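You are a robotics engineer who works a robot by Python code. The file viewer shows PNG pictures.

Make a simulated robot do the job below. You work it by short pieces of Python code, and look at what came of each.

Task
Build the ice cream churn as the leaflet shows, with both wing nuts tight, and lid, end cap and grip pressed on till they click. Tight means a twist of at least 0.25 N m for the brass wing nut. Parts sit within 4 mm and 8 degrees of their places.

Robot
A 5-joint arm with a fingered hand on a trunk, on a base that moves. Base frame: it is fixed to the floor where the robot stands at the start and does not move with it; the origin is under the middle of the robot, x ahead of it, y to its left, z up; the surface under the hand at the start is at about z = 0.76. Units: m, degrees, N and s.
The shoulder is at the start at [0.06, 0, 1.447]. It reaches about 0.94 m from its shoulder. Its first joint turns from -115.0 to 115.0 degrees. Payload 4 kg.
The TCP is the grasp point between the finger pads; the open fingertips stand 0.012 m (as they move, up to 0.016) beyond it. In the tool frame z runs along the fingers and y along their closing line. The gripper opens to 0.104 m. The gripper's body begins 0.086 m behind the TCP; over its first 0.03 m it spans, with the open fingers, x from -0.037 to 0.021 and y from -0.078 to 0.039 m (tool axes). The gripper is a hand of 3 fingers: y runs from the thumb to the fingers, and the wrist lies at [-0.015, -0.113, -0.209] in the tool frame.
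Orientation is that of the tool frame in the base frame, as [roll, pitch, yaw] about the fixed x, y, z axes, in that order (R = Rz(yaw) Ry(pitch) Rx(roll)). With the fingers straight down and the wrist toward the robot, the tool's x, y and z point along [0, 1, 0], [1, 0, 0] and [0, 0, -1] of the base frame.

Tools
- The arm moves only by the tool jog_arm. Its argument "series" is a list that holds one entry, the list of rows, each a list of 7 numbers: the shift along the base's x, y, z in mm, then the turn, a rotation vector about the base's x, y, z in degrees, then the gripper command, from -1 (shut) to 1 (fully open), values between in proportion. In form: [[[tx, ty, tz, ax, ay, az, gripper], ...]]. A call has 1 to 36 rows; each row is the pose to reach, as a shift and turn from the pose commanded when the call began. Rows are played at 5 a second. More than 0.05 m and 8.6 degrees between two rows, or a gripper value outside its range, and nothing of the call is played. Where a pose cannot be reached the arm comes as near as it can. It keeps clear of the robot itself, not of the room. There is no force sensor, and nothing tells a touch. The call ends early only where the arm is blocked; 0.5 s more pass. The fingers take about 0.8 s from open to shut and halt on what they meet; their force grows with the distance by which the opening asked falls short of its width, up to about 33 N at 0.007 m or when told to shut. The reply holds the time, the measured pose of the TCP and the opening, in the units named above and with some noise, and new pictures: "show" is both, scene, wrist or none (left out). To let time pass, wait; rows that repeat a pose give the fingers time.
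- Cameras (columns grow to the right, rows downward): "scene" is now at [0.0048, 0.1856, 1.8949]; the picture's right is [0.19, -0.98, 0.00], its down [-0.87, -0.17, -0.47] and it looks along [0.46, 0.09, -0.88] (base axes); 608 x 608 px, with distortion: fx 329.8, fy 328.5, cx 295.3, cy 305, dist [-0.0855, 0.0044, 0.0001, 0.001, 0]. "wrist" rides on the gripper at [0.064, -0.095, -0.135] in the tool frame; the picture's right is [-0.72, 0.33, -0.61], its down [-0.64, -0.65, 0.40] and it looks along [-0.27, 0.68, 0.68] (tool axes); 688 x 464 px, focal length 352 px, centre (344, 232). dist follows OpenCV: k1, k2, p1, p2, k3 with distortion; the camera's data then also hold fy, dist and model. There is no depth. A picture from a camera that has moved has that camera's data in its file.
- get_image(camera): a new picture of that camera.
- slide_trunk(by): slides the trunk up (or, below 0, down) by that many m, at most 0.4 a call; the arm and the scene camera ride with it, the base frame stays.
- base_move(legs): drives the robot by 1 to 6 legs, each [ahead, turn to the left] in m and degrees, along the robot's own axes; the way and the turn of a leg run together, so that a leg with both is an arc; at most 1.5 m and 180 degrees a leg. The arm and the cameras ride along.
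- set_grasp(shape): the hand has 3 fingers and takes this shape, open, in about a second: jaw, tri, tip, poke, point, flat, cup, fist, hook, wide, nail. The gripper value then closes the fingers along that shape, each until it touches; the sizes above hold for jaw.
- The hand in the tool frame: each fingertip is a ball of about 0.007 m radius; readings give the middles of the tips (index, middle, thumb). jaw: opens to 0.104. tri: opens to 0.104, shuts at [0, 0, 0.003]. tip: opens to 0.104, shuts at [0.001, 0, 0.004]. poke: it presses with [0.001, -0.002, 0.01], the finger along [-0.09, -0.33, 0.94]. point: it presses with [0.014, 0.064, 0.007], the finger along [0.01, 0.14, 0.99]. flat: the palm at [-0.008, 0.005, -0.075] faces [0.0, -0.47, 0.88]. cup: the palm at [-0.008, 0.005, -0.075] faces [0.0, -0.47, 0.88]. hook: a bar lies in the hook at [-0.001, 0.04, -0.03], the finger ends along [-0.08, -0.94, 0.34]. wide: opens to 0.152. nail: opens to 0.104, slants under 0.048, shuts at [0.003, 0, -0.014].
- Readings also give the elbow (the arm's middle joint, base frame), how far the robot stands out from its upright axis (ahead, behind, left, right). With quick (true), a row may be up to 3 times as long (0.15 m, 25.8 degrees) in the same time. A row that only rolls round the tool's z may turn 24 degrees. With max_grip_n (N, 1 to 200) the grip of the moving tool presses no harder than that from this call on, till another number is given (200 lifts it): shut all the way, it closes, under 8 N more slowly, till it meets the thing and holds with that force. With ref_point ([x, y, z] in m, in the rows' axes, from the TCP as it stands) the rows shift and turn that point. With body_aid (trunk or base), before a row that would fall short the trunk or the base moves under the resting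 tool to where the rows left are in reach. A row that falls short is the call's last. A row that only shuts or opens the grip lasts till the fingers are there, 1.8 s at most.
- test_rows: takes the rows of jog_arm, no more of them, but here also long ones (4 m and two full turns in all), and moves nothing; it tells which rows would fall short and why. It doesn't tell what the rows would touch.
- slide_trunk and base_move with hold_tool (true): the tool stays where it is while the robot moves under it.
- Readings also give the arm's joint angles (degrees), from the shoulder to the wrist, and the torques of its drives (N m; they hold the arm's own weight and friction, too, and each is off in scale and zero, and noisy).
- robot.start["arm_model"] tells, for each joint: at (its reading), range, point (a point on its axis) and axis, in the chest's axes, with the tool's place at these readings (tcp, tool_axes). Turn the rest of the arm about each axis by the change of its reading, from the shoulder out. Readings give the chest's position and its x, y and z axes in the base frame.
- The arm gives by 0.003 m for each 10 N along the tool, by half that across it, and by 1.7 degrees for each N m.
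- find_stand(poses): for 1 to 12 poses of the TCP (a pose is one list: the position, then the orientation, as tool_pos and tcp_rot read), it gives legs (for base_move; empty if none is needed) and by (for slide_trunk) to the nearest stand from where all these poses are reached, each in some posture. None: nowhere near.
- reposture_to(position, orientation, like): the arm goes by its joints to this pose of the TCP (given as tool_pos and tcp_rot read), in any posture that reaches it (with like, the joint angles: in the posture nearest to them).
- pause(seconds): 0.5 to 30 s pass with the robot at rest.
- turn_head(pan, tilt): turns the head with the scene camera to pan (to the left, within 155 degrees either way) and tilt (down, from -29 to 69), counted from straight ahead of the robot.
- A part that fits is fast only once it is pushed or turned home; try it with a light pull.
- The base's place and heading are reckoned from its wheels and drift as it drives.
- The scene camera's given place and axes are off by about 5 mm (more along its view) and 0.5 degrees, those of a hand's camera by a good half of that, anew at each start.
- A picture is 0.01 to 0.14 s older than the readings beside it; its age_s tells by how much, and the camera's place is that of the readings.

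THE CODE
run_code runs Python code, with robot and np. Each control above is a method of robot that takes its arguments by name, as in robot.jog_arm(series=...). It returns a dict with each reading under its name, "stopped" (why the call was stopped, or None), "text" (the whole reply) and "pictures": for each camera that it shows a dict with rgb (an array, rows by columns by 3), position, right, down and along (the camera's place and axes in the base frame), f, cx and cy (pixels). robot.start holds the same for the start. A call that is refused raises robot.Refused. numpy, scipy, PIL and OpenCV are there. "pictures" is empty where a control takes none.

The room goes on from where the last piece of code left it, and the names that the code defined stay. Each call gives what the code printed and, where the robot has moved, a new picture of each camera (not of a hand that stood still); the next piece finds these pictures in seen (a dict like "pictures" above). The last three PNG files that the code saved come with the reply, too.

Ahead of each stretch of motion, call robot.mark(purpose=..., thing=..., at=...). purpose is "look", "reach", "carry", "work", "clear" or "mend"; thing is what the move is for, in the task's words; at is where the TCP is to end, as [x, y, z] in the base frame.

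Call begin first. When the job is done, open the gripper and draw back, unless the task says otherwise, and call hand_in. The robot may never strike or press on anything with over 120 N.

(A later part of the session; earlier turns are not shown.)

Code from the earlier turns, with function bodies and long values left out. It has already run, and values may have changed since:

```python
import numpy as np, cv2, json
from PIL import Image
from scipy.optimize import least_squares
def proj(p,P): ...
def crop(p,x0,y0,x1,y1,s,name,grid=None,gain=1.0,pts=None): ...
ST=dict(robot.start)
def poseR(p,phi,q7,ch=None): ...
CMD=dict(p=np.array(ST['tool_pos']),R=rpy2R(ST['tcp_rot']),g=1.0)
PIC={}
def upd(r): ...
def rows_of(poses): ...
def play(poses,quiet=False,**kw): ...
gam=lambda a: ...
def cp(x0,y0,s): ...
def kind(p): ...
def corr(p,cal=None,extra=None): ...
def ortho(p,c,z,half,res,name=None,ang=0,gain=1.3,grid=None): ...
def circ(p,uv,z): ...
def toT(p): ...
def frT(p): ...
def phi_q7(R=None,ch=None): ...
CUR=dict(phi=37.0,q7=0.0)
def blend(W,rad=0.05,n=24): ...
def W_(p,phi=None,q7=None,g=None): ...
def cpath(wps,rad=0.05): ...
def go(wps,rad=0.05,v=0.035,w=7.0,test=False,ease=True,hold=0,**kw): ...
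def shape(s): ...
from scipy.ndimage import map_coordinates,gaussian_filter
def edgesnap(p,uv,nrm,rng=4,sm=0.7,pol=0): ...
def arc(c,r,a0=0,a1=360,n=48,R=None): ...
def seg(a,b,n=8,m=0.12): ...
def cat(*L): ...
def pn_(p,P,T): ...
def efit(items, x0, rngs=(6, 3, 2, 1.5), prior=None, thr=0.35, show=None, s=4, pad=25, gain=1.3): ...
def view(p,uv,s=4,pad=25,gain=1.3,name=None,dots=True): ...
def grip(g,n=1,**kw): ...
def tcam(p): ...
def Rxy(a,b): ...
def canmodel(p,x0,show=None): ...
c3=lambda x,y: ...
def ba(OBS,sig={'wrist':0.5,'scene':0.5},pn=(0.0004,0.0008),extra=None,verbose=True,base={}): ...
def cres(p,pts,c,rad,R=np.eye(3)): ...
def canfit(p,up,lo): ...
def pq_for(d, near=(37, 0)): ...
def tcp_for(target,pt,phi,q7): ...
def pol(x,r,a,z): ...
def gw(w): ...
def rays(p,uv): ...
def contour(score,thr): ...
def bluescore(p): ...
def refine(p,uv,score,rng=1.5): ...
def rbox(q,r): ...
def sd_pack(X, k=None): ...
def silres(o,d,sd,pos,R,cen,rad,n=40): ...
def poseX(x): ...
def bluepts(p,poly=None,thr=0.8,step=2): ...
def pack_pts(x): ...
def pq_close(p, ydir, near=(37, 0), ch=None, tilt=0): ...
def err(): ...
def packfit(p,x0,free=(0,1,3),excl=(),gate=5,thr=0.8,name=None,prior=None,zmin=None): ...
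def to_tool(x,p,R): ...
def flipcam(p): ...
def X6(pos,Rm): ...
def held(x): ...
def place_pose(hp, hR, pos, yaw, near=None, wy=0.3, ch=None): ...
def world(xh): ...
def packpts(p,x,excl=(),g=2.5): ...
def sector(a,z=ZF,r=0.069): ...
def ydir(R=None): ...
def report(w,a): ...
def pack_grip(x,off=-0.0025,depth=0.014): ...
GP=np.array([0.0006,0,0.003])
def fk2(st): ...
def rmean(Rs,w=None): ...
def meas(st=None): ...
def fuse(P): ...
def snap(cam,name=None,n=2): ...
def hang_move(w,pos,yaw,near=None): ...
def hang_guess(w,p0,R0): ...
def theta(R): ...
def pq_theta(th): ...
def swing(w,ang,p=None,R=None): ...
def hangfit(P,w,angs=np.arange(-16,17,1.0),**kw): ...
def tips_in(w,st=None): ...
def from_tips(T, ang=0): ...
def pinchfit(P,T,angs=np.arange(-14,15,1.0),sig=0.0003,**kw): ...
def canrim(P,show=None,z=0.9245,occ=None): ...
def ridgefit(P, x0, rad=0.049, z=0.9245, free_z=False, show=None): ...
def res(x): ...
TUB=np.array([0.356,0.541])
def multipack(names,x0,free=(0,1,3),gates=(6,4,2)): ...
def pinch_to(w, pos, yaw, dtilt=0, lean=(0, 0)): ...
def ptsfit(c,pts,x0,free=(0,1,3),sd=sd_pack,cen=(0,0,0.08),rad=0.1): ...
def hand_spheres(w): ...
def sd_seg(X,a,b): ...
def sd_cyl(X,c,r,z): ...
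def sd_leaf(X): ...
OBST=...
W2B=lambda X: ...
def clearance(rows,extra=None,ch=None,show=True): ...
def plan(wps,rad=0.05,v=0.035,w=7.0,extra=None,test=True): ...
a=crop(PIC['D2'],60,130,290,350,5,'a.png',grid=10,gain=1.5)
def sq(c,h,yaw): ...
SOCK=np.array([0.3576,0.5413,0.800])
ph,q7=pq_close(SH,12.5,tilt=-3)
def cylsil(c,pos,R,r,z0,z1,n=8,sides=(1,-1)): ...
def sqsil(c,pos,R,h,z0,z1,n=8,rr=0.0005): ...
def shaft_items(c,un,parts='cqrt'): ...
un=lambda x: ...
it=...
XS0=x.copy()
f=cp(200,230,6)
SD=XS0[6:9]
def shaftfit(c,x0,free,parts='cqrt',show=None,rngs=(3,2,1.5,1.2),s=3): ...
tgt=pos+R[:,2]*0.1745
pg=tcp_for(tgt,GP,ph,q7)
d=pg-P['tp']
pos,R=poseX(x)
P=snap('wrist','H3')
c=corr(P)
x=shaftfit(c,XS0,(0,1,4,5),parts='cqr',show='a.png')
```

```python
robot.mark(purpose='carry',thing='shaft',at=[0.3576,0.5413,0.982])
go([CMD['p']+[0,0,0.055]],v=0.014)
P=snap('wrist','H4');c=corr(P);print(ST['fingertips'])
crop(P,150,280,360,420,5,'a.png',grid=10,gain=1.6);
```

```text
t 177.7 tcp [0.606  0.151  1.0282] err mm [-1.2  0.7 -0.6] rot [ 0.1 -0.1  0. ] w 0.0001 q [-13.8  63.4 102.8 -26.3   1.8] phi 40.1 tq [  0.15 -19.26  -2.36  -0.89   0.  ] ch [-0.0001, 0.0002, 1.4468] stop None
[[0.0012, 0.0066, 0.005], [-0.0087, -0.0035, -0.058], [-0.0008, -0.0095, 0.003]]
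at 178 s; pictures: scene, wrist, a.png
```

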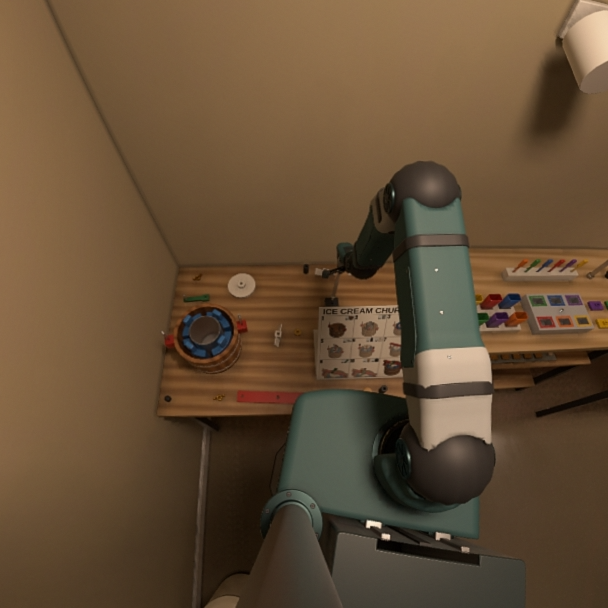

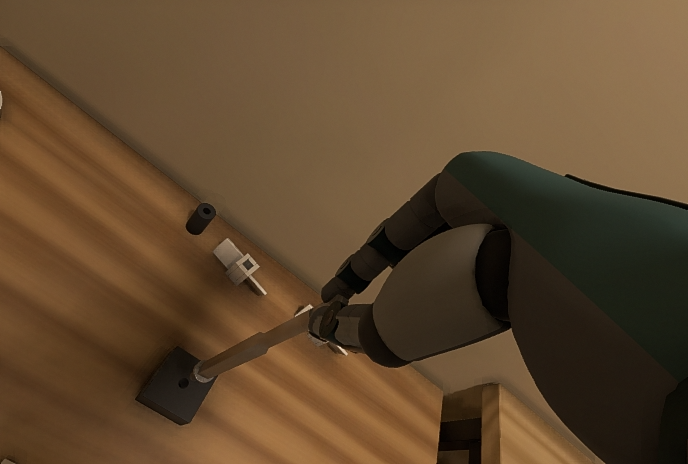

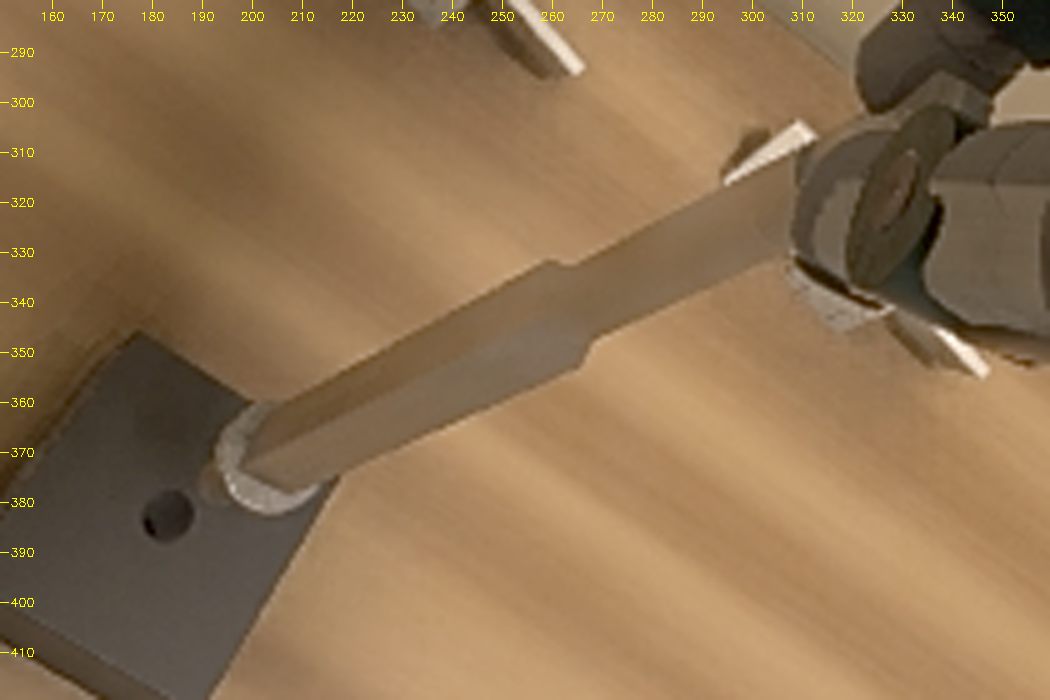

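```python
def heldshaft(P,x0=None,L=0.1745,show='a.png',parts='cqr',sL=0.0015):
    c=corr(P);ft=np.array(P['st']['fingertips']);m=P['tp']+P['tR']@((ft[0]+ft[2])/2)
    if x0 is None: x0=np.r_[m-[0,0,L],ydir_(P['tR']),0,0]
    un=lambda x:(*poseX(x[:6]),SD)
    it=shaft_items(c,un,parts)
    # the shoulders of the square length fix how far the shaft hangs
    def pr(x):
        pos,R=poseX(x);v=R.T@(m-pos);return np.r_[v[:2]/0.0008*0.5,(v[2]-L)/sL*0.5]
    x=efit(it,x0,rngs=(5,3,2,1.2),prior=pr,show=show,s=4,pad=16,gain=1.6);pos,R=poseX(x)
    print('pinch in shaft',R.T@(m-pos),'tilt deg',np.degrees(x[4:6]),'yaw-closing',x[3]-ydir_(P['tR']),'collar in tool',P['tR'].T@(pos-P['tp']));return x
def ydir_(R): return np.degrees(np.arctan2(R[1,1],R[0,1]))
x3=heldshaft(PIC['H3'],show=None);x4=heldshaft(PIC['H4'])
for n,x in(('H3',x3),('H4',x4)):
    pos,R=poseX(x);print(n,proj(corr(PIC[n]),[pos+R@[0.005,0.005,0.102],pos+R@[-0.005,-0.005,0.102],pos+R@[0,0,-0.025],pos+R@[0,0,-0.02]]))
b=[crop(PIC[n],180,310,290,395,6,None,grid=10,gain=1.8) for n in('H3','H4')];Image.fromarray(np.hstack(b)).save('b.png')
```

```text
fit [ 0.6066  0.1522  0.7949 16.7543  0.0063 -0.0089] sd [0.0005 0.0002 0.0014 5.257  0.003  0.008 ] med px 0.07 n 74
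pinch in shaft [0.0014 0.0003 0.1743] tilt deg [ 0.3594 -0.5105] yaw-closing 4.383577135978324 collar in tool [-0.0026 -0.0097  0.1768]
fit [ 6.0592e-01  1.5284e-01  8.4787e-01  6.9583e+08  1.5923e-02 -9.3955e-03] sd [0.0015 0.0005 0.0043 3.2528 0.005  0.012 ] med px 0.22 n 75
pinch in shaft [-0.0005  0.0009  0.1764] tilt deg [ 0.9123 -0.5383] yaw-closing 695830611.2325495 collar in tool [-0.0018 -0.0094  0.1802]
H3 [[261.3553 330.6134]
 [267.9572 352.5758]
 [196.0961 376.0365]
 [198.0805 375.0365]]
H4 [[270.5095 336.261 ]
 [253.9848 348.6866]
 [194.0309 375.6065]
 [196.0189 374.6393]]
at 178 s; pictures: a.png, b.png
```

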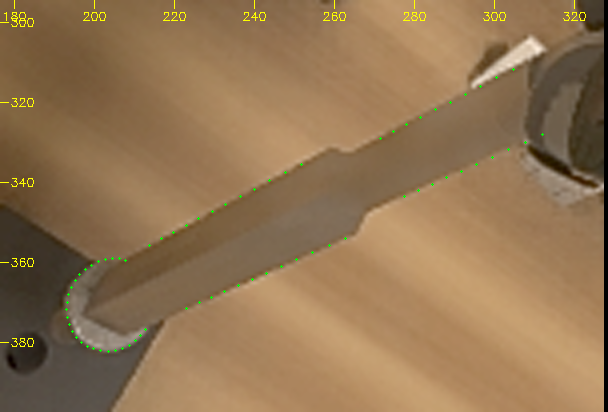

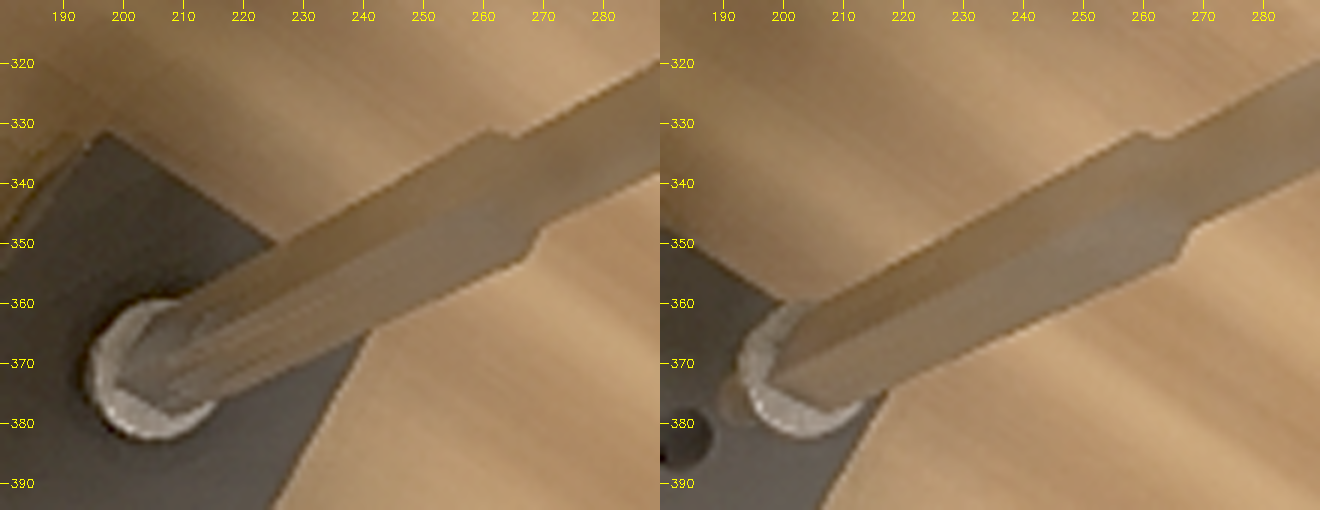

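```python
import time
time.sleep(1.5)
P=snap('wrist','H5')
def heldshaft(P,x0=None,L=0.1764,show='a.png',parts='cqr',sL=0.0015,dyaw=0):
    c=corr(P);ft=np.array(P['st']['fingertips']);m=P['tp']+P['tR']@((ft[0]+ft[2])/2);yaw0=ydir_(P['tR'])+dyaw
    if x0 is None: x0=np.r_[m-[0,0,L],yaw0,0,0]
    un=lambda x:(*poseX(x[:6]),SD)
    it=shaft_items(c,un,parts)
    def pr(x):
        pos,R=poseX(x);v=R.T@(m-pos);return np.r_[v[:2]/0.0008*0.5,(v[2]-L)/sL*0.5,(x[3]-yaw0)/3*0.5]
    x=efit(it,x0,rngs=(5,3,2,1.2),prior=pr,show=show,s=4,pad=16,gain=1.6);pos,R=poseX(x)
    print('pinch in shaft',R.T@(m-pos),'tilt deg',np.degrees(x[4:6]),'yaw-closing',x[3]-ydir_(P['tR']),'collar in tool',P['tR'].T@(pos-P['tp']));return x
x4=heldshaft(PIC['H4'],show=None);x5=heldshaft(PIC['H5'],show=None)
b=[crop(PIC[n],180,310,290,395,6,None,grid=10,gain=1.8) for n in('H4','H5')];Image.fromarray(np.hstack(b)).save('b.png')
def shift(a,b,box):
    x0,y0,x1,y1=box;A=gaussian_filter(a['rgb'].astype(float).sum(2),0.7);B=gaussian_filter(b['rgb'].astype(float).sum(2),0.7);V,U=np.mgrid[y0:y1,x0:x1]
    return least_squares(lambda d:(map_coordinates(B,[V+d[1],U+d[0]],order=3)*d[2]-A[y0:y1,x0:x1]).ravel(),[0,0,1.]).x
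print(shift(PIC['H4'],PIC['H5'],(252,327,275,358)),shift(PIC['H4'],PIC['H5'],(191,358,215,385)))
```

```text
fit [ 0.606   0.1528  0.8483 14.4004  0.0126 -0.0118] sd [0.0005 0.0002 0.0015 3.4634 0.0029 0.0074] med px 0.09 n 76
pinch in shaft [0.0009 0.0002 0.176 ] tilt deg [ 0.7216 -0.6743] yaw-closing 2.0059061741233943 collar in tool [-0.0018 -0.0093  0.1798]
fit [ 0.606   0.1528  0.8483 14.3782  0.0125 -0.0119] sd [0.0005 0.0002 0.0015 3.4325 0.0029 0.0073] med px 0.09 n 76
pinch in shaft [0.0009 0.0001 0.176 ] tilt deg [ 0.7182 -0.683 ] yaw-closing 1.9836631699852951 collar in tool [-0.0018 -0.0094  0.1798]
[ 0.0137 -0.0089  1.0432] [ 0.0071 -0.0019  1.0461]
at 178 s; pictures: b.png
```

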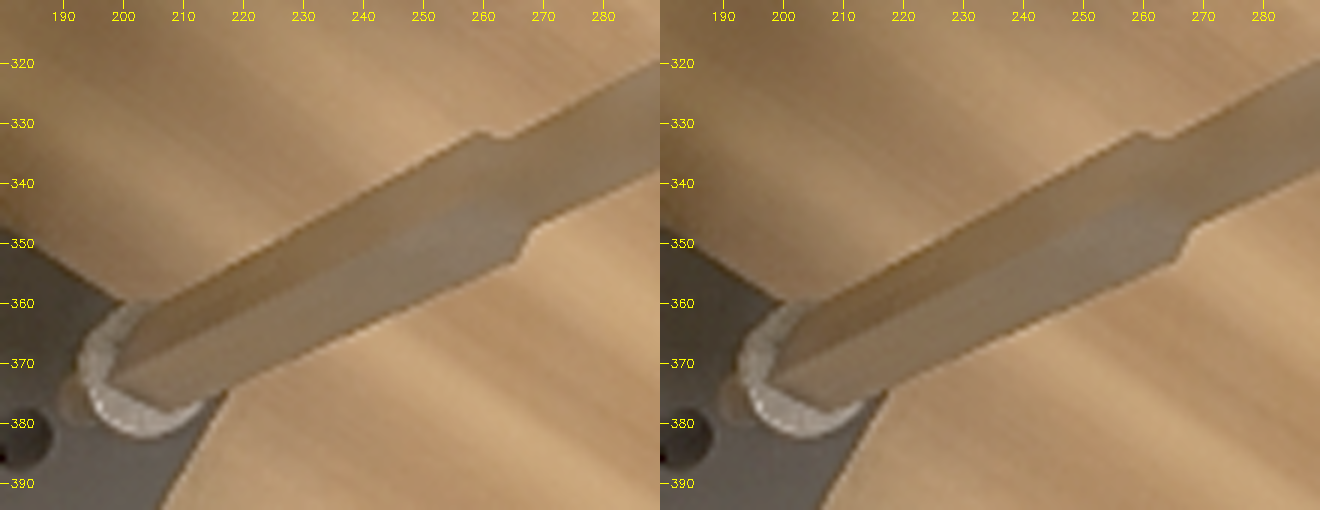

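```python
P=PIC['H5'];pos,R=poseX(x5);PIN=P['tR'].T@(pos-R[:,2]*0.027-P['tp']);print('pin in tool',PIN)
ph,q7=CUR['phi'],CUR['q7']
p1=tcp_for(SOCK+[0,0,0.009],PIN,ph,q7);print(p1)
wps=[np.array([0.605,0.20,1.10]),np.array([0.55,0.40,1.175]),np.r_[p1[:2],1.18],p1]
OB=OBST.pop('shaft')
ex=np.array([[*(PIN*t),0.008] for t in np.linspace(0.3,1,8)])
rows=plan(wps,rad=0.05,v=0.03,extra=ex)
print(np.round([r[0]+r[1]@PIN for r in rows],3))
```

```text
pin in tool [-0.0021 -0.0104  0.2068]
[0.3588 0.5401 1.0161]
{'table': (41, 23, 34), 'tub': (-109, 23, 34), 'stud R': (48, 14, 34)}
24 rows; every row is in reach
[[0.607 0.159 0.831]
 [0.606 0.176 0.856]
 [0.604 0.196 0.878]
 [0.599 0.219 0.896]
 [0.593 0.245 0.909]
 [0.585 0.272 0.919]
 [0.578 0.299 0.93 ]
 [0.57  0.326 0.94 ]
 [0.563 0.354 0.95 ]
 [0.553 0.38  0.959]
 [0.537 0.405 0.966]
 [0.516 0.426 0.969]
 [0.492 0.443 0.969]
 [0.468 0.461 0.97 ]
 [0.444 0.479 0.971]
 [0.419 0.496 0.971]
 [0.395 0.514 0.972]
 [0.372 0.531 0.965]
 [0.359 0.54  0.94 ]
 [0.358 0.541 0.911]
 [0.358 0.541 0.881]
 [0.358 0.541 0.851]
 [0.358 0.541 0.821]
 [0.358 0.541 0.809]]
at 178 s; pictures: scene, wrist
```

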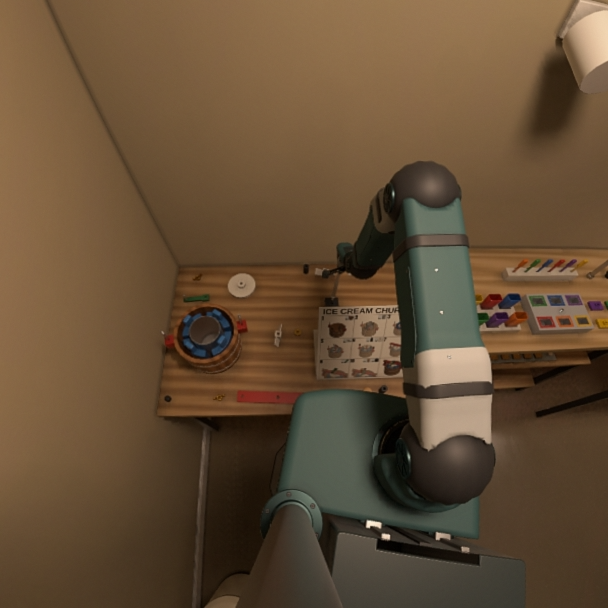

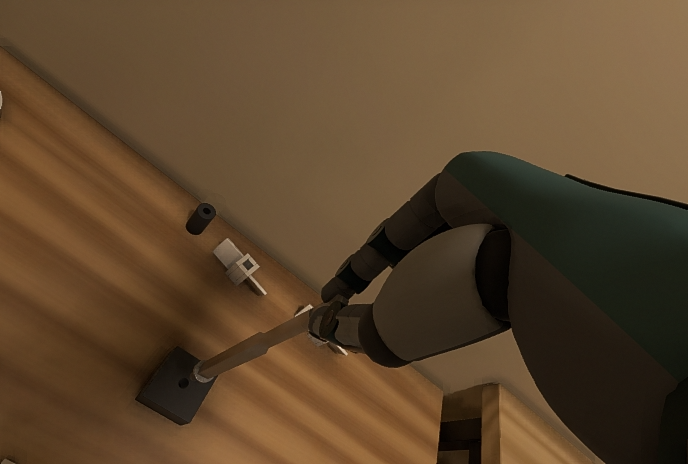

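```python
p1=tcp_for(SOCK+[0,0,0.018],PIN,ph,q7)
wps=[np.array([0.605,0.20,1.10]),np.array([0.55,0.40,1.175]),np.r_[p1[:2],1.18],p1]
go(wps,rad=0.05,v=0.03)
P=snap('wrist','H6');c=corr(P);print(ST['fingertips'])
x6=heldshaft(P,show='a.png');ridgefit(P,TUB)
crop(P,170,345,240,405,12,'b.png',grid=10,gain=1.8,pts=proj(c,arc(SOCK,0.0089,n=30)[0]));
```

```text
t 182.9 tcp [0.3581 0.5406 1.0244] err mm [-0.8  0.6 -0.6] rot [-0.1  0.1 -0.2] w 0.0001 q [-59.6  67.2  91.3 -18.4   1.8] phi 39.9 tq [  0.37 -21.42  -2.77  -1.     0.02] ch [-0.0003, 0.0004, 1.4469] stop None
[[0.0012, 0.0066, 0.005], [-0.0093, -0.0017, -0.0594], [0.001, -0.0101, 0.0043]]
fit [ 0.3554  0.542   0.8436 59.1718  0.0212 -0.0015] sd [0.0005 0.0003 0.0015 2.5935 0.0037 0.0079] med px 0.11 n 76
pinch in shaft [ 0.0018 -0.0003  0.176 ] tilt deg [ 1.2147 -0.0845] yaw-closing 1.0914818623398332 collar in tool [-0.0002 -0.009   0.1805]
can rim [0.3575 0.5414 0.9245] n 115 med 0.21
at 183 s; pictures: scene, wrist, a.png, b.png
```

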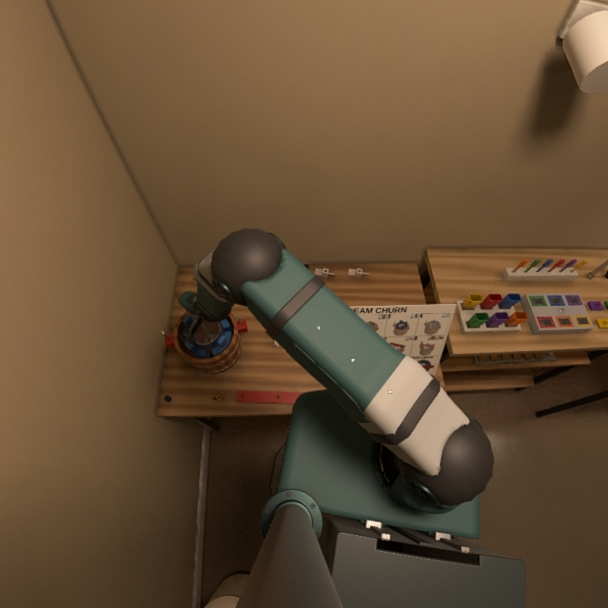

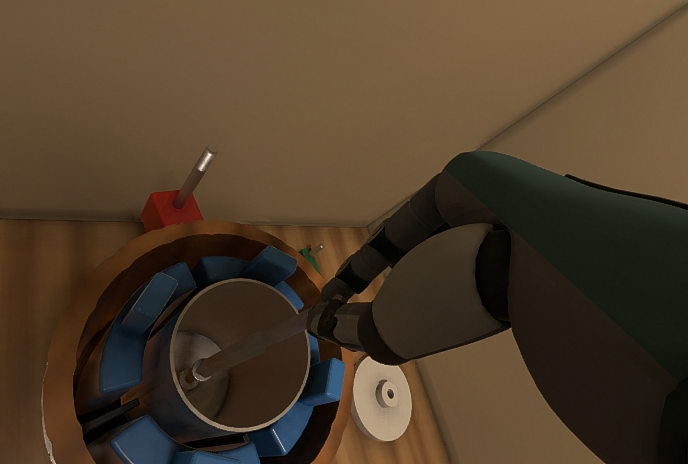

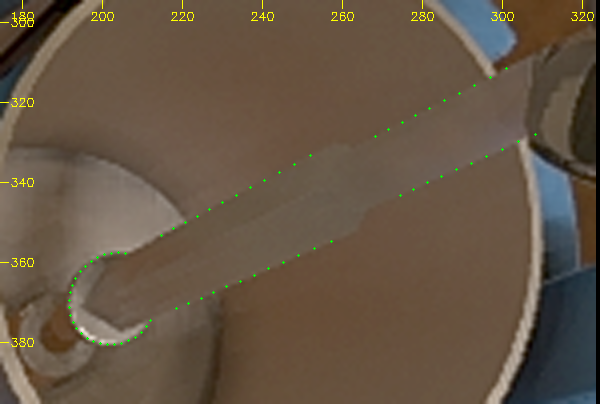

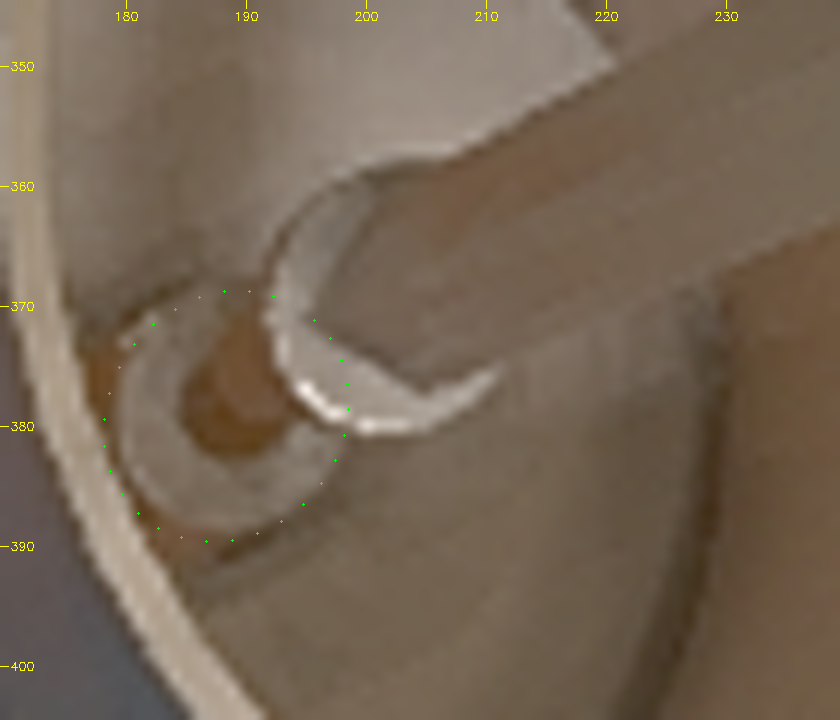

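```python
def sockfit(P,a0=100,a1=290,show=None):
    c=corr(P);x=efit([(c,lambda x:arc([x[0],x[1],0.8001],0.0089,a0,a1,n=24))],SOCK[:2],rngs=(2,1.5,1.2),show=show,s=8,pad=12,gain=1.7);return np.r_[x,0.8001]
c=corr(PIC['H6']);print(np.degrees(np.arctan2(*(c['position']-SOCK)[[1,0]])))
xk=efit([(c,lambda x:arc([x[0],x[1],0.8001],0.0089,130,290,n=20)),(c,lambda x:arc([x[0],x[1],0.8001],0.0042,160,290,n=12))],SOCK[:2],rngs=(2,1.5,1.2),show='a.png',s=10,pad=12,gain=1.7)
pos,R=poseX(x6);pin=pos-R[:,2]*0.027;d=np.r_[xk,0.803]-pin;print(pin,d)
go([CMD['p']+d],v=0.008)
P=snap('wrist','H7');c=corr(P)
x7=heldshaft(P,show=None);rf=ridgefit(P,TUB);pos,R=poseX(x7);print('pin',pos-R[:,2]*0.027)
crop(P,170,345,240,405,12,'b.png',grid=10,gain=1.8,pts=np.vstack([proj(c,arc(np.r_[rf[:2]+xk-[0.3575,0.5414],0.8001],0.0089,n=30)[0]),proj(c,arc(pos,0.009,n=30)[0])]));
```

```text
-153.61079551175285
fit [0.358  0.5421] sd [0.0002 0.0001] med px 0.14 n 32
[0.3554 0.5426 0.8166] [ 0.0026 -0.0005 -0.0136]
t 183.8 tcp [0.3607 0.5408 1.0118] err mm [-0.8  1.2  0.3] rot [-0.2  0.1  0.2] w 0.0001 q [-59.4  69.3  89.4 -18.5   1.6] phi 39.8 tq [  0.31 -20.89  -3.08  -0.99   0.02] ch [-0.0002, 0.0005, 1.4468] stop None
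fit [ 0.3634  0.5418  0.8251 65.3593  0.0166 -0.0309] sd [0.0008 0.0004 0.0023 0.     0.001  0.0004] med px 0.11 n 76
pinch in shaft [ 0.0016 -0.0003  0.1823] tilt deg [ 0.9513 -1.7731] yaw-closing 7.249506413388779 collar in tool [-0.0052 -0.0067  0.1868]
can rim [0.3567 0.5408 0.9245] n 113 med 0.23
pin [0.3643 0.5422 0.7981]
at 184 s; pictures: scene, wrist, a.png, b.png
```

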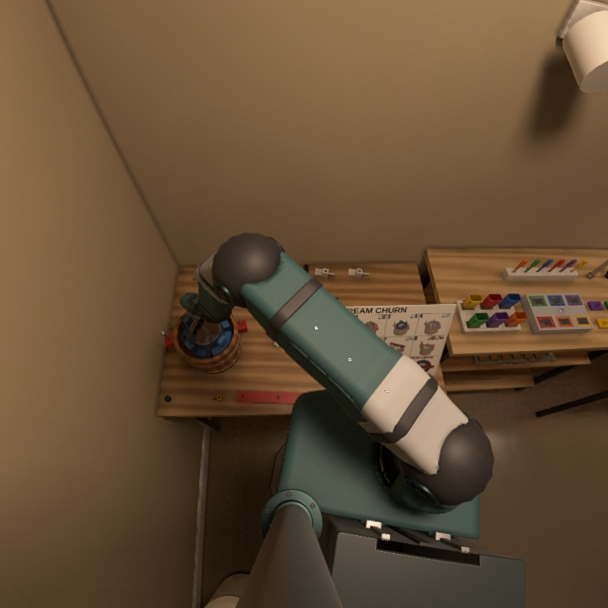

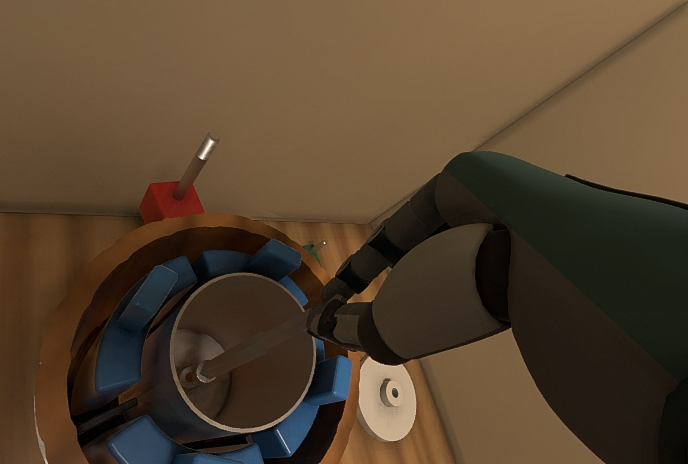

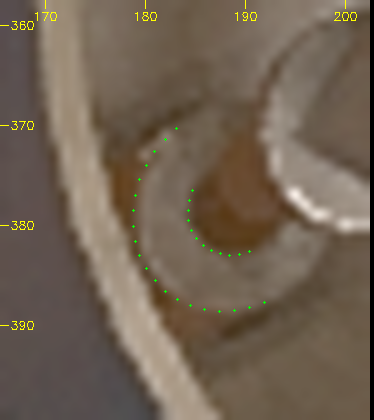

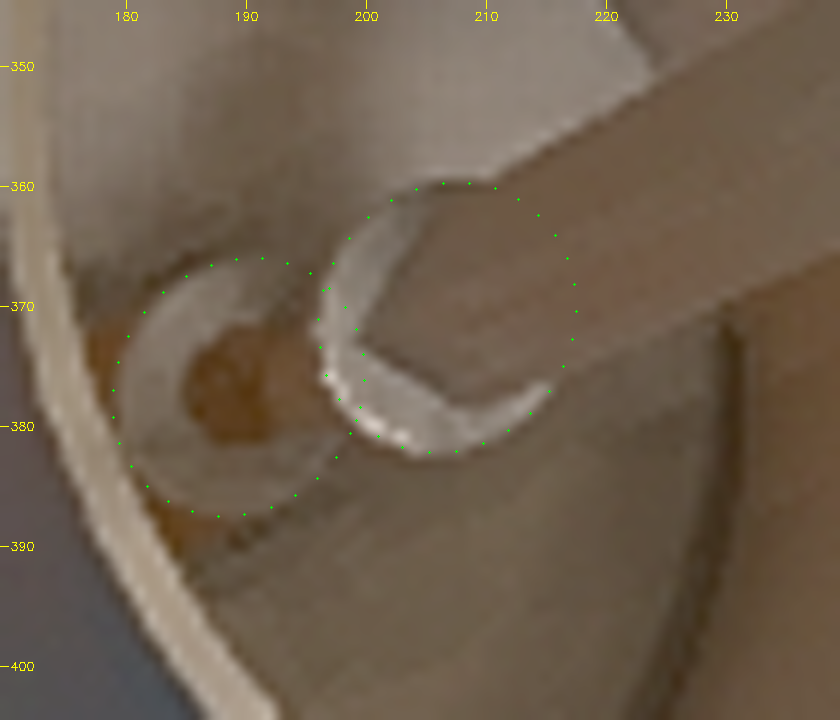

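```python
def collar_px(P,x0=(204,370)):
    f=lambda x:(np.stack([x[0]+11*np.cos(a),x[1]+11.3*np.sin(a)],1))
    return None
Ps=[snap('wrist',None,1) for i in range(6)]
for P in [PIC['H6'],PIC['H7'],dict(seen['wrist'])]+Ps:
    print(np.round(shift(PIC['H7'],P,(197,368,214,384)),2),np.round(shift(PIC['H7'],P,(254,330,272,356)),2),P.get('age_s'))
Image.fromarray(np.hstack([crop(P,175,320,275,395,4,None,grid=10,gain=1.8) for P in (PIC['H6'],PIC['H7'],Ps[-1])])).save('a.png')
```

```text
[-3.85 -1.39  0.85] [-2.31 -0.82  0.94] 0.028
[0. 0. 1.] [0. 0. 1.] 0.025
[-0.   -0.    0.97] [-0.02  0.02  0.97] 0.025
[-0.   -0.01  0.98] [-0.    0.06  0.98] 0.025
[ 0.   -0.    0.92] [-0.02  0.    0.91] 0.025
[-0.   -0.    0.88] [-0.07  0.06  0.88] 0.025
[ 0.01 -0.01  0.99] [ 0.02 -0.02  0.99] 0.025
[-0.    0.    0.96] [ 0.06 -0.01  0.95] 0.025
[0.   0.   0.93] [0.02 0.02 0.92] 0.025
at 184 s; pictures: a.png
```

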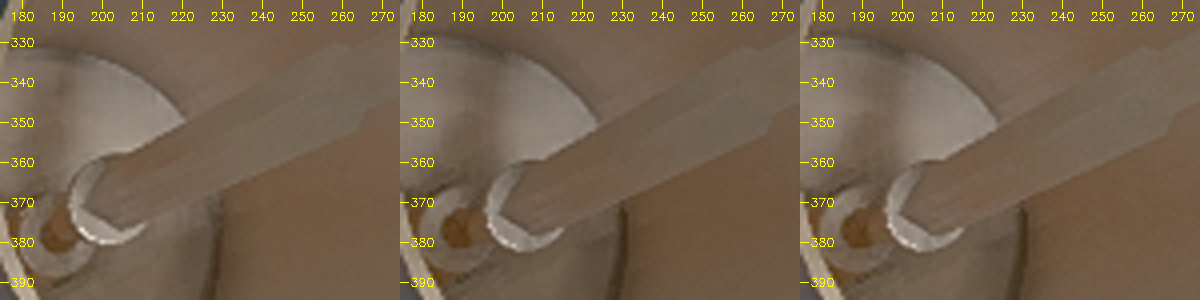

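```python
r=robot.pause(seconds=1.0);upd(r)
P=snap('wrist','H8');print(ST['clock'],ST['fingertips'])
print(np.round(shift(PIC['H7'],P,(197,368,214,384)),2),np.round(shift(PIC['H7'],P,(254,330,272,356)),2),P.get('age_s'))
Image.fromarray(np.hstack([crop(P,175,320,275,395,4,None,grid=10,gain=1.8) for P in (PIC['H6'],PIC['H7'],P)])).save('a.png')
```

```text
184.8 [[0.0012, 0.0066, 0.005], [-0.0093, -0.0017, -0.0594], [0.001, -0.0101, 0.0043]]
[-6.53 -5.05  0.98] [-3.59 -2.55  1.  ] 0.056
at 185 s; pictures: scene, wrist, a.png
```

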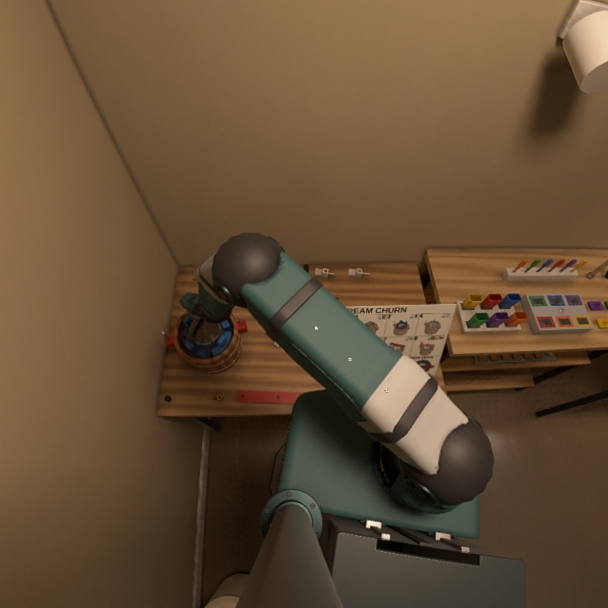

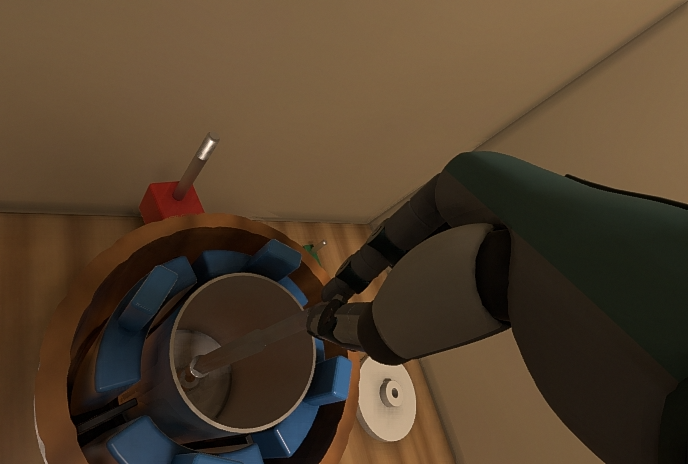

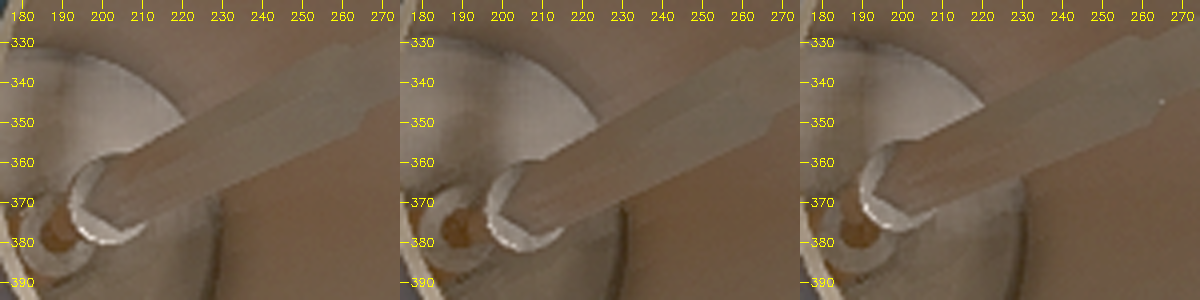

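```python
SW=[]
for t in (5.0,0.5,0.5):
    r=robot.pause(seconds=t);upd(r)
    P=snap('wrist','H9');s=shift(PIC['H6'],P,(193,367,210,383));SW.append((ST['clock']-P['age_s'],P))
    print(ST['clock'],P['age_s'],np.round(s,2),np.round(shift(PIC['H6'],P,(252,329,270,355)),2))
Image.fromarray(np.hstack([crop(P,175,320,275,395,4,None,grid=10,gain=1.8) for t,P in SW])).save('a.png')
```

```text
189.8 0.042 [0.98 2.16 1.13] [1.5  1.14 1.02]
190.3 0.05 [0.11 1.94 1.15] [0.64 1.01 1.  ]
190.8 0.025 [-0.44  1.76  1.17] [0.48 0.83 1.03]
at 191 s; pictures: scene, wrist, a.png
```

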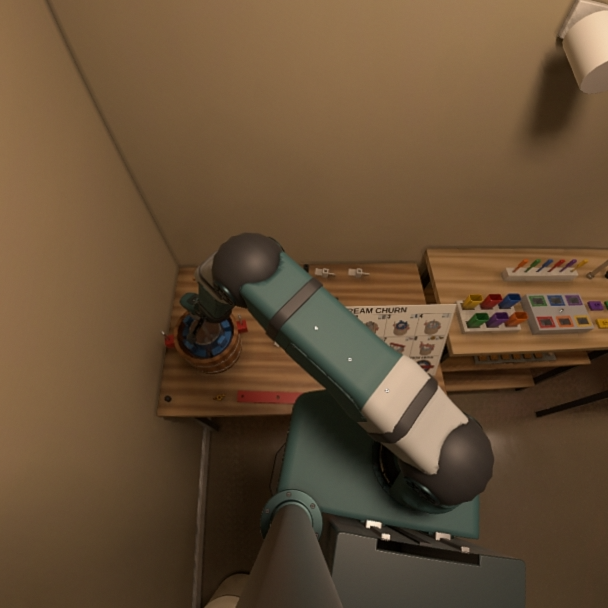

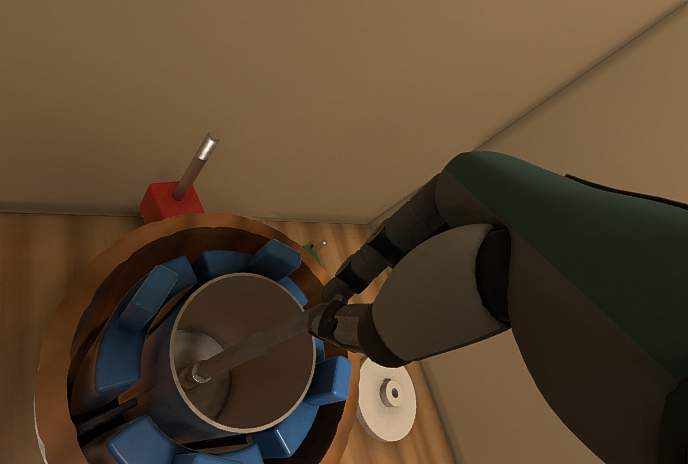

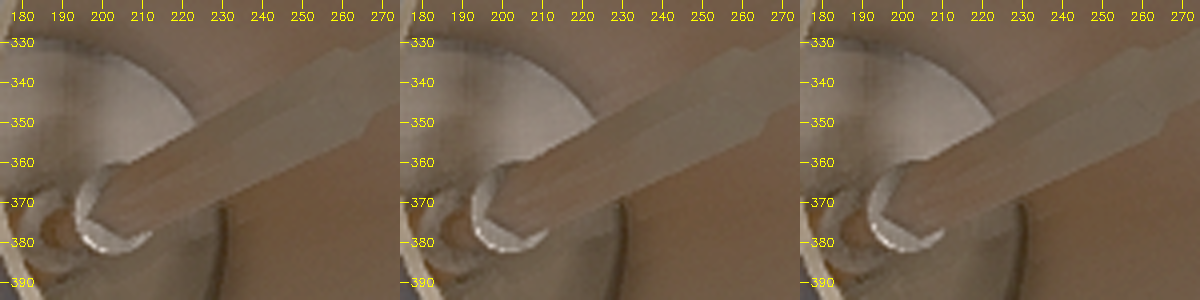

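```python
for t in (0.8,0.6):
    r=robot.pause(seconds=t);upd(r)
    P=snap('wrist','H9');s=shift(PIC['H6'],P,(193,367,210,383));SW.append((ST['clock']-P['age_s'],P))
    print(ST['clock'],P['age_s'],np.round(s,2),np.round(shift(PIC['H6'],P,(252,329,270,355)),2))
c=corr(P);rf=ridgefit(P,TUB)
x9=heldshaft(P,show=None);pos,R=poseX(x9);print('pin',pos-R[:,2]*0.027,'sock',rf[:2]+[0.0005,0.0007])
crop(P,170,345,240,405,12,'b.png',grid=10,gain=1.8,pts=np.vstack([proj(c,arc(np.r_[rf[:2]+[0.0005,0.0007],0.8001],0.0089,n=30)[0]),proj(c,arc(pos,0.009,n=30)[0])]));
```

```text
191.6 0.023 [0.65 2.13 1.16] [0.89 1.22 0.99]
192.2 0.055 [0.64 2.09 1.2 ] [1.01 1.12 1.04]
can rim [0.3566 0.5408 0.9245] n 110 med 0.24
fit [ 0.3585  0.5405  0.8316 60.232   0.0116 -0.0057] sd [0.0005 0.0002 0.0014 3.5713 0.0034 0.007 ] med px 0.10 n 75
pinch in shaft [ 0.0018 -0.0001  0.1763] tilt deg [ 0.6629 -0.324 ] yaw-closing 2.1238903364240684 collar in tool [-0.0016 -0.0101  0.1802]
pin [0.3587 0.5408 0.8046] sock [0.3571 0.5415]
at 192 s; pictures: scene, wrist, b.png
```

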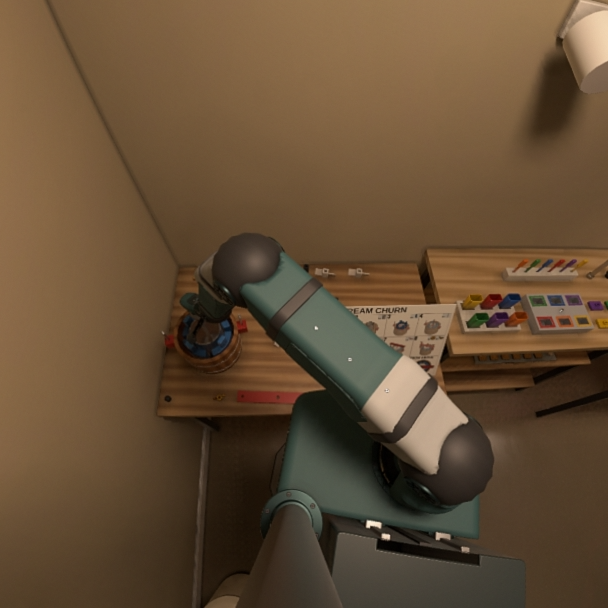

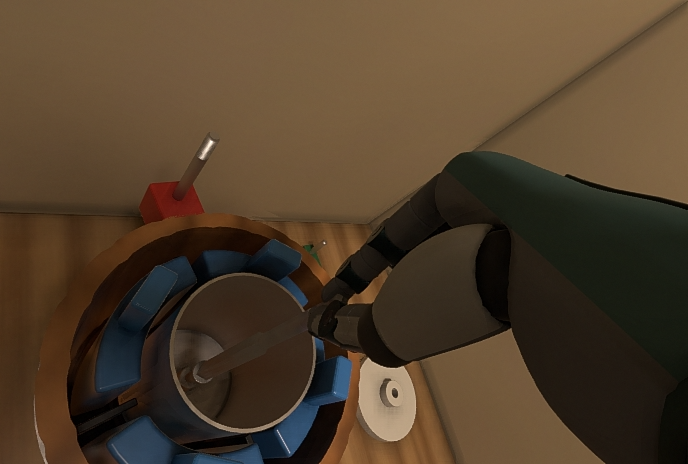

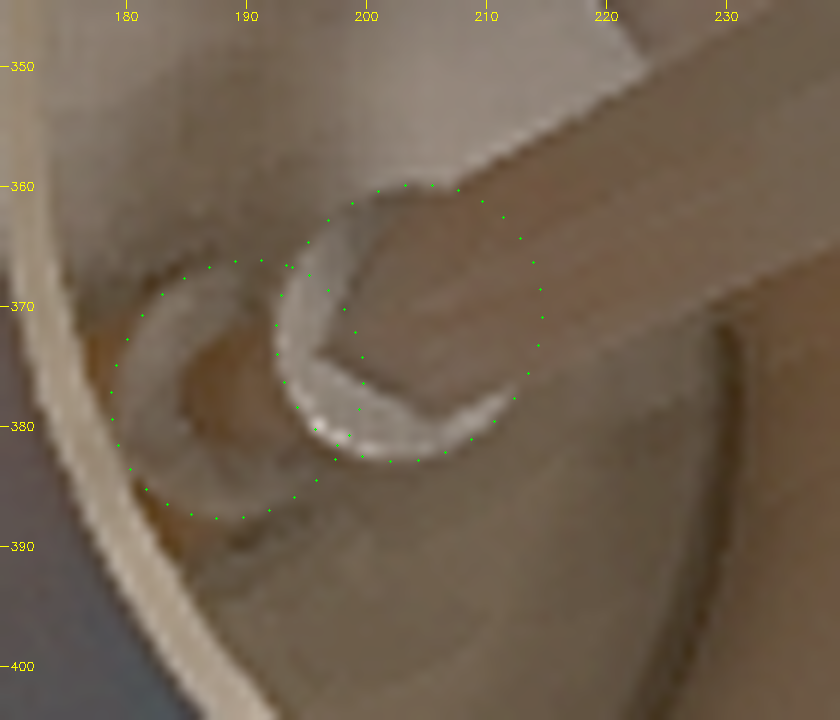

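```python
p0=CMD['p'].copy();d=np.array([-0.0014,0.0006,0])
L=[p0+d*0.3+[0,0,-0.0005],p0+d*0.7+[0,0,-0.0012],p0+d+[0,0,-0.002],p0+d+[0,0,-0.003],p0+d+[0,0,-0.0045],p0+d+[0,0,-0.006],p0+d+[0,0,-0.008],p0+d+[0,0,-0.0105]]
play([(p,poseR(p,ph,q7)[0],-1) for p in L])
P=snap('wrist','H10');c=corr(P);rf=ridgefit(P,TUB);print(ST['fingertips'])
print(np.round(shift(PIC['H6'],P,(193,367,210,383)),2),np.round(shift(PIC['H6'],P,(252,329,270,355)),2))
x9=heldshaft(P,show=None);pos,R=poseX(x9);print('pin',pos-R[:,2]*0.027,'sock',rf[:2]+[0.0005,0.0007])
crop(P,170,345,240,405,12,'b.png',grid=10,gain=1.8,pts=np.vstack([proj(c,arc(np.r_[rf[:2]+[0.0005,0.0007],0.8001],0.0089,n=30)[0]),proj(c,arc(pos,0.009,n=30)[0])]));
```

```text
t 194.1 tcp [0.3597 0.5399 1.0003] err mm [-0.3 -0.3 -0.6] rot [-0.2  0.1 -0. ] w 0.0001 q [-59.4  71.   88.4 -19.2   1.7] phi 39.8 tq [ -0.31 -21.18  -2.81  -1.     0.1 ] ch [-0.0002, 0.0005, 1.4468] stop None
can rim [0.3571 0.5404 0.9245] n 108 med 0.23
[[0.0025, 0.0056, 0.0042], [-0.0093, -0.0017, -0.0594], [0.0012, -0.0106, 0.0032]]
[0.15 1.42 1.68] [0.38 0.65 1.13]
fit [ 0.3571  0.5402  0.8201 60.0494  0.0165 -0.0068] sd [0.0005 0.0003 0.0014 3.5161 0.0034 0.0068] med px 0.10 n 76
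pinch in shaft [ 0.0019 -0.0001  0.1766] tilt deg [ 0.9455 -0.3916] yaw-closing 1.9544136075743097 collar in tool [-0.0009 -0.0098  0.1801]
pin [0.3573 0.5407 0.7931] sock [0.3576 0.5411]
at 194 s; pictures: scene, wrist, b.png
```

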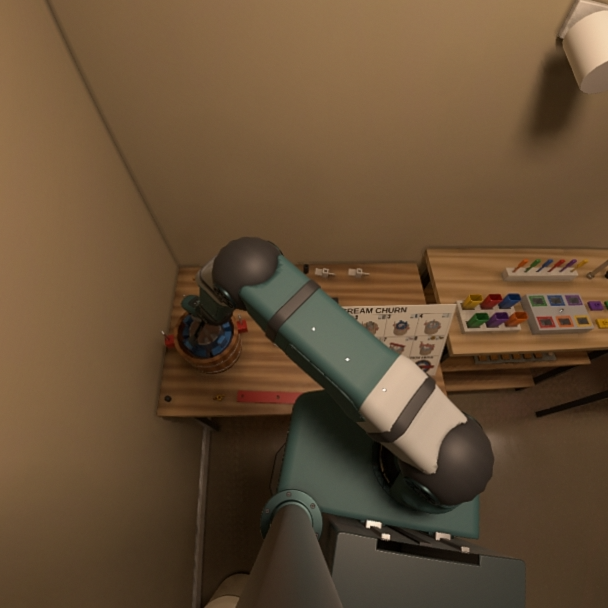

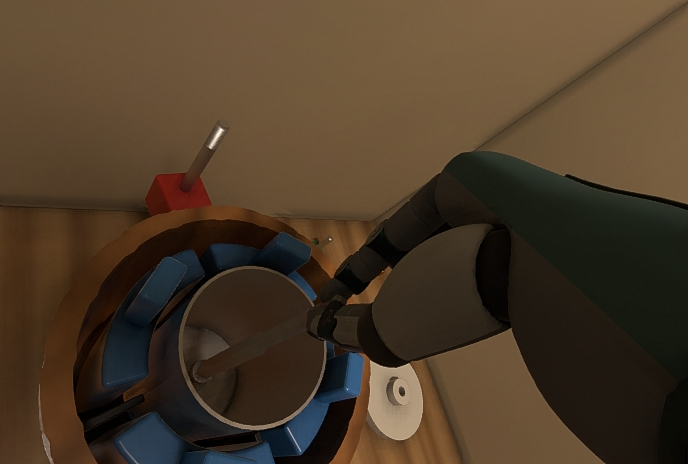

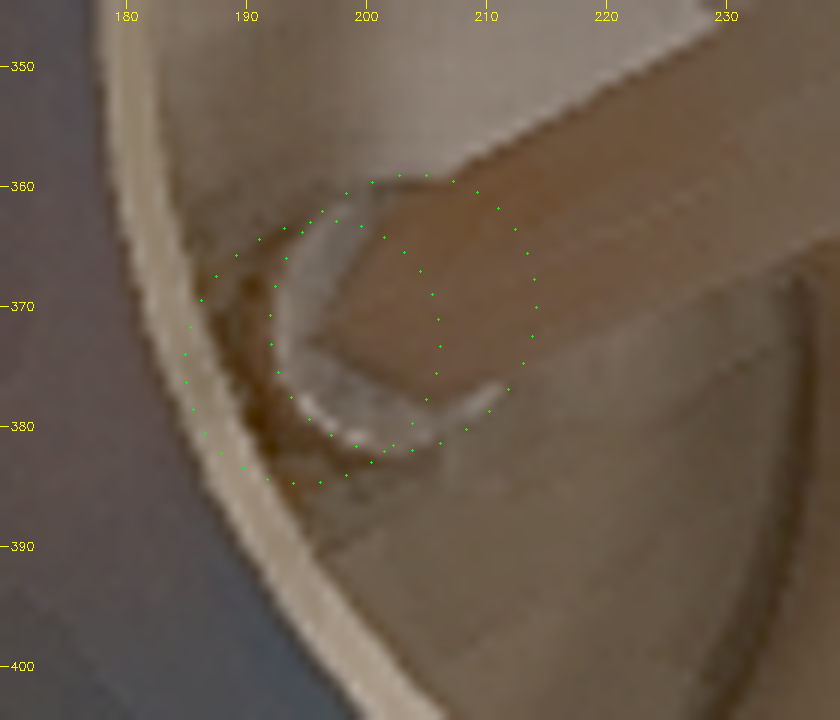

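```python
MT=np.array([0.0012,-0.0022,0.0037])
def turn_path(pt,p_of,yd_of,n,tilt=-3,g=-1,near=None):
    out=[];near=near or (CUR['phi'],CUR['q7'])
    for s in np.linspace(0,1,n+1)[1:]:
        t=np.array(p_of(s));a=np.array(near,float)
        for k in range(3): a=pq_close(tcp_for(t,pt,*a),yd_of(s),near=a,tilt=tilt(s) if callable(tilt) else tilt)
        near=a;p=tcp_for(t,pt,*a);out.append((p,poseR(p,*a)[0],g))
    return out,near
m0=CMD['p']+CMD['R']@MT;e=err();print(m0,e)
m1=np.r_[SOCK[:2],m0[2]-0.0175];y0=ydir_(CMD['R']);print(y0)
sm=lambda s:s*s*(3-2*s)
A,_=turn_path(MT,lambda s:m0+(m1-m0)*np.array([min(1,2*s),min(1,2*s),s]),lambda s:y0,5)
B,nr=turn_path(MT,lambda s:m1,lambda s:y0+(23.5-y0)*sm(s),12)
clearance(A+B);print(robot.test_rows(series=[rows_of(A+B)])['text'][:200],nr)
robot.mark(purpose='work',thing='shaft',at=B[-1][0].tolist())
play(A+B);CUR['phi'],CUR['q7']=nr
P=snap('wrist','H11');c=corr(P);rf=ridgefit(P,TUB);print(ST['fingertips'])
uv=proj(c,SOCK)[0].astype(int);print(uv)
crop(P,uv[0]-35,uv[1]-45,uv[0]+45,uv[1]+25,12,'b.png',grid=10,gain=1.8,pts=np.vstack([proj(c,arc(np.r_[rf[:2]+[0.0005,0.0007],0.8035],0.009,n=30)[0])]));
```

```text
[0.3579 0.5392 0.9972] [-0.0003 -0.0003 -0.0006]
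58.114155508545075
{'tub': (31, 16, 8)}
every row is in reach
fingertips at the last pose, as now bent (base frame): [[0.364, 0.546, 0.979], [0.372, 0.502, 1.026], [0.35, 0.538, 0.979]] [50.1459 44.4023]
t 197.8 tcp [0.3607 0.5394 0.9843] err mm [-0.   0.1  2.1] rot [-0.1 -0.1  0.2] w 0.0001 q [-57.6  77.1  91.6 -38.8  44.2] phi 50.1 tq [  0.59 -17.22  -1.14  -0.43  -0.09] ch [-0.0005, -0.0001, 1.4469] stop None
can rim [0.3574 0.5412 0.9245] n 96 med 0.22
[[0.0025, 0.0056, 0.0042], [-0.0093, -0.0017, -0.0594], [0.0012, -0.0106, 0.0032]]
[303 429]
at 198 s; pictures: scene, wrist, b.png
```

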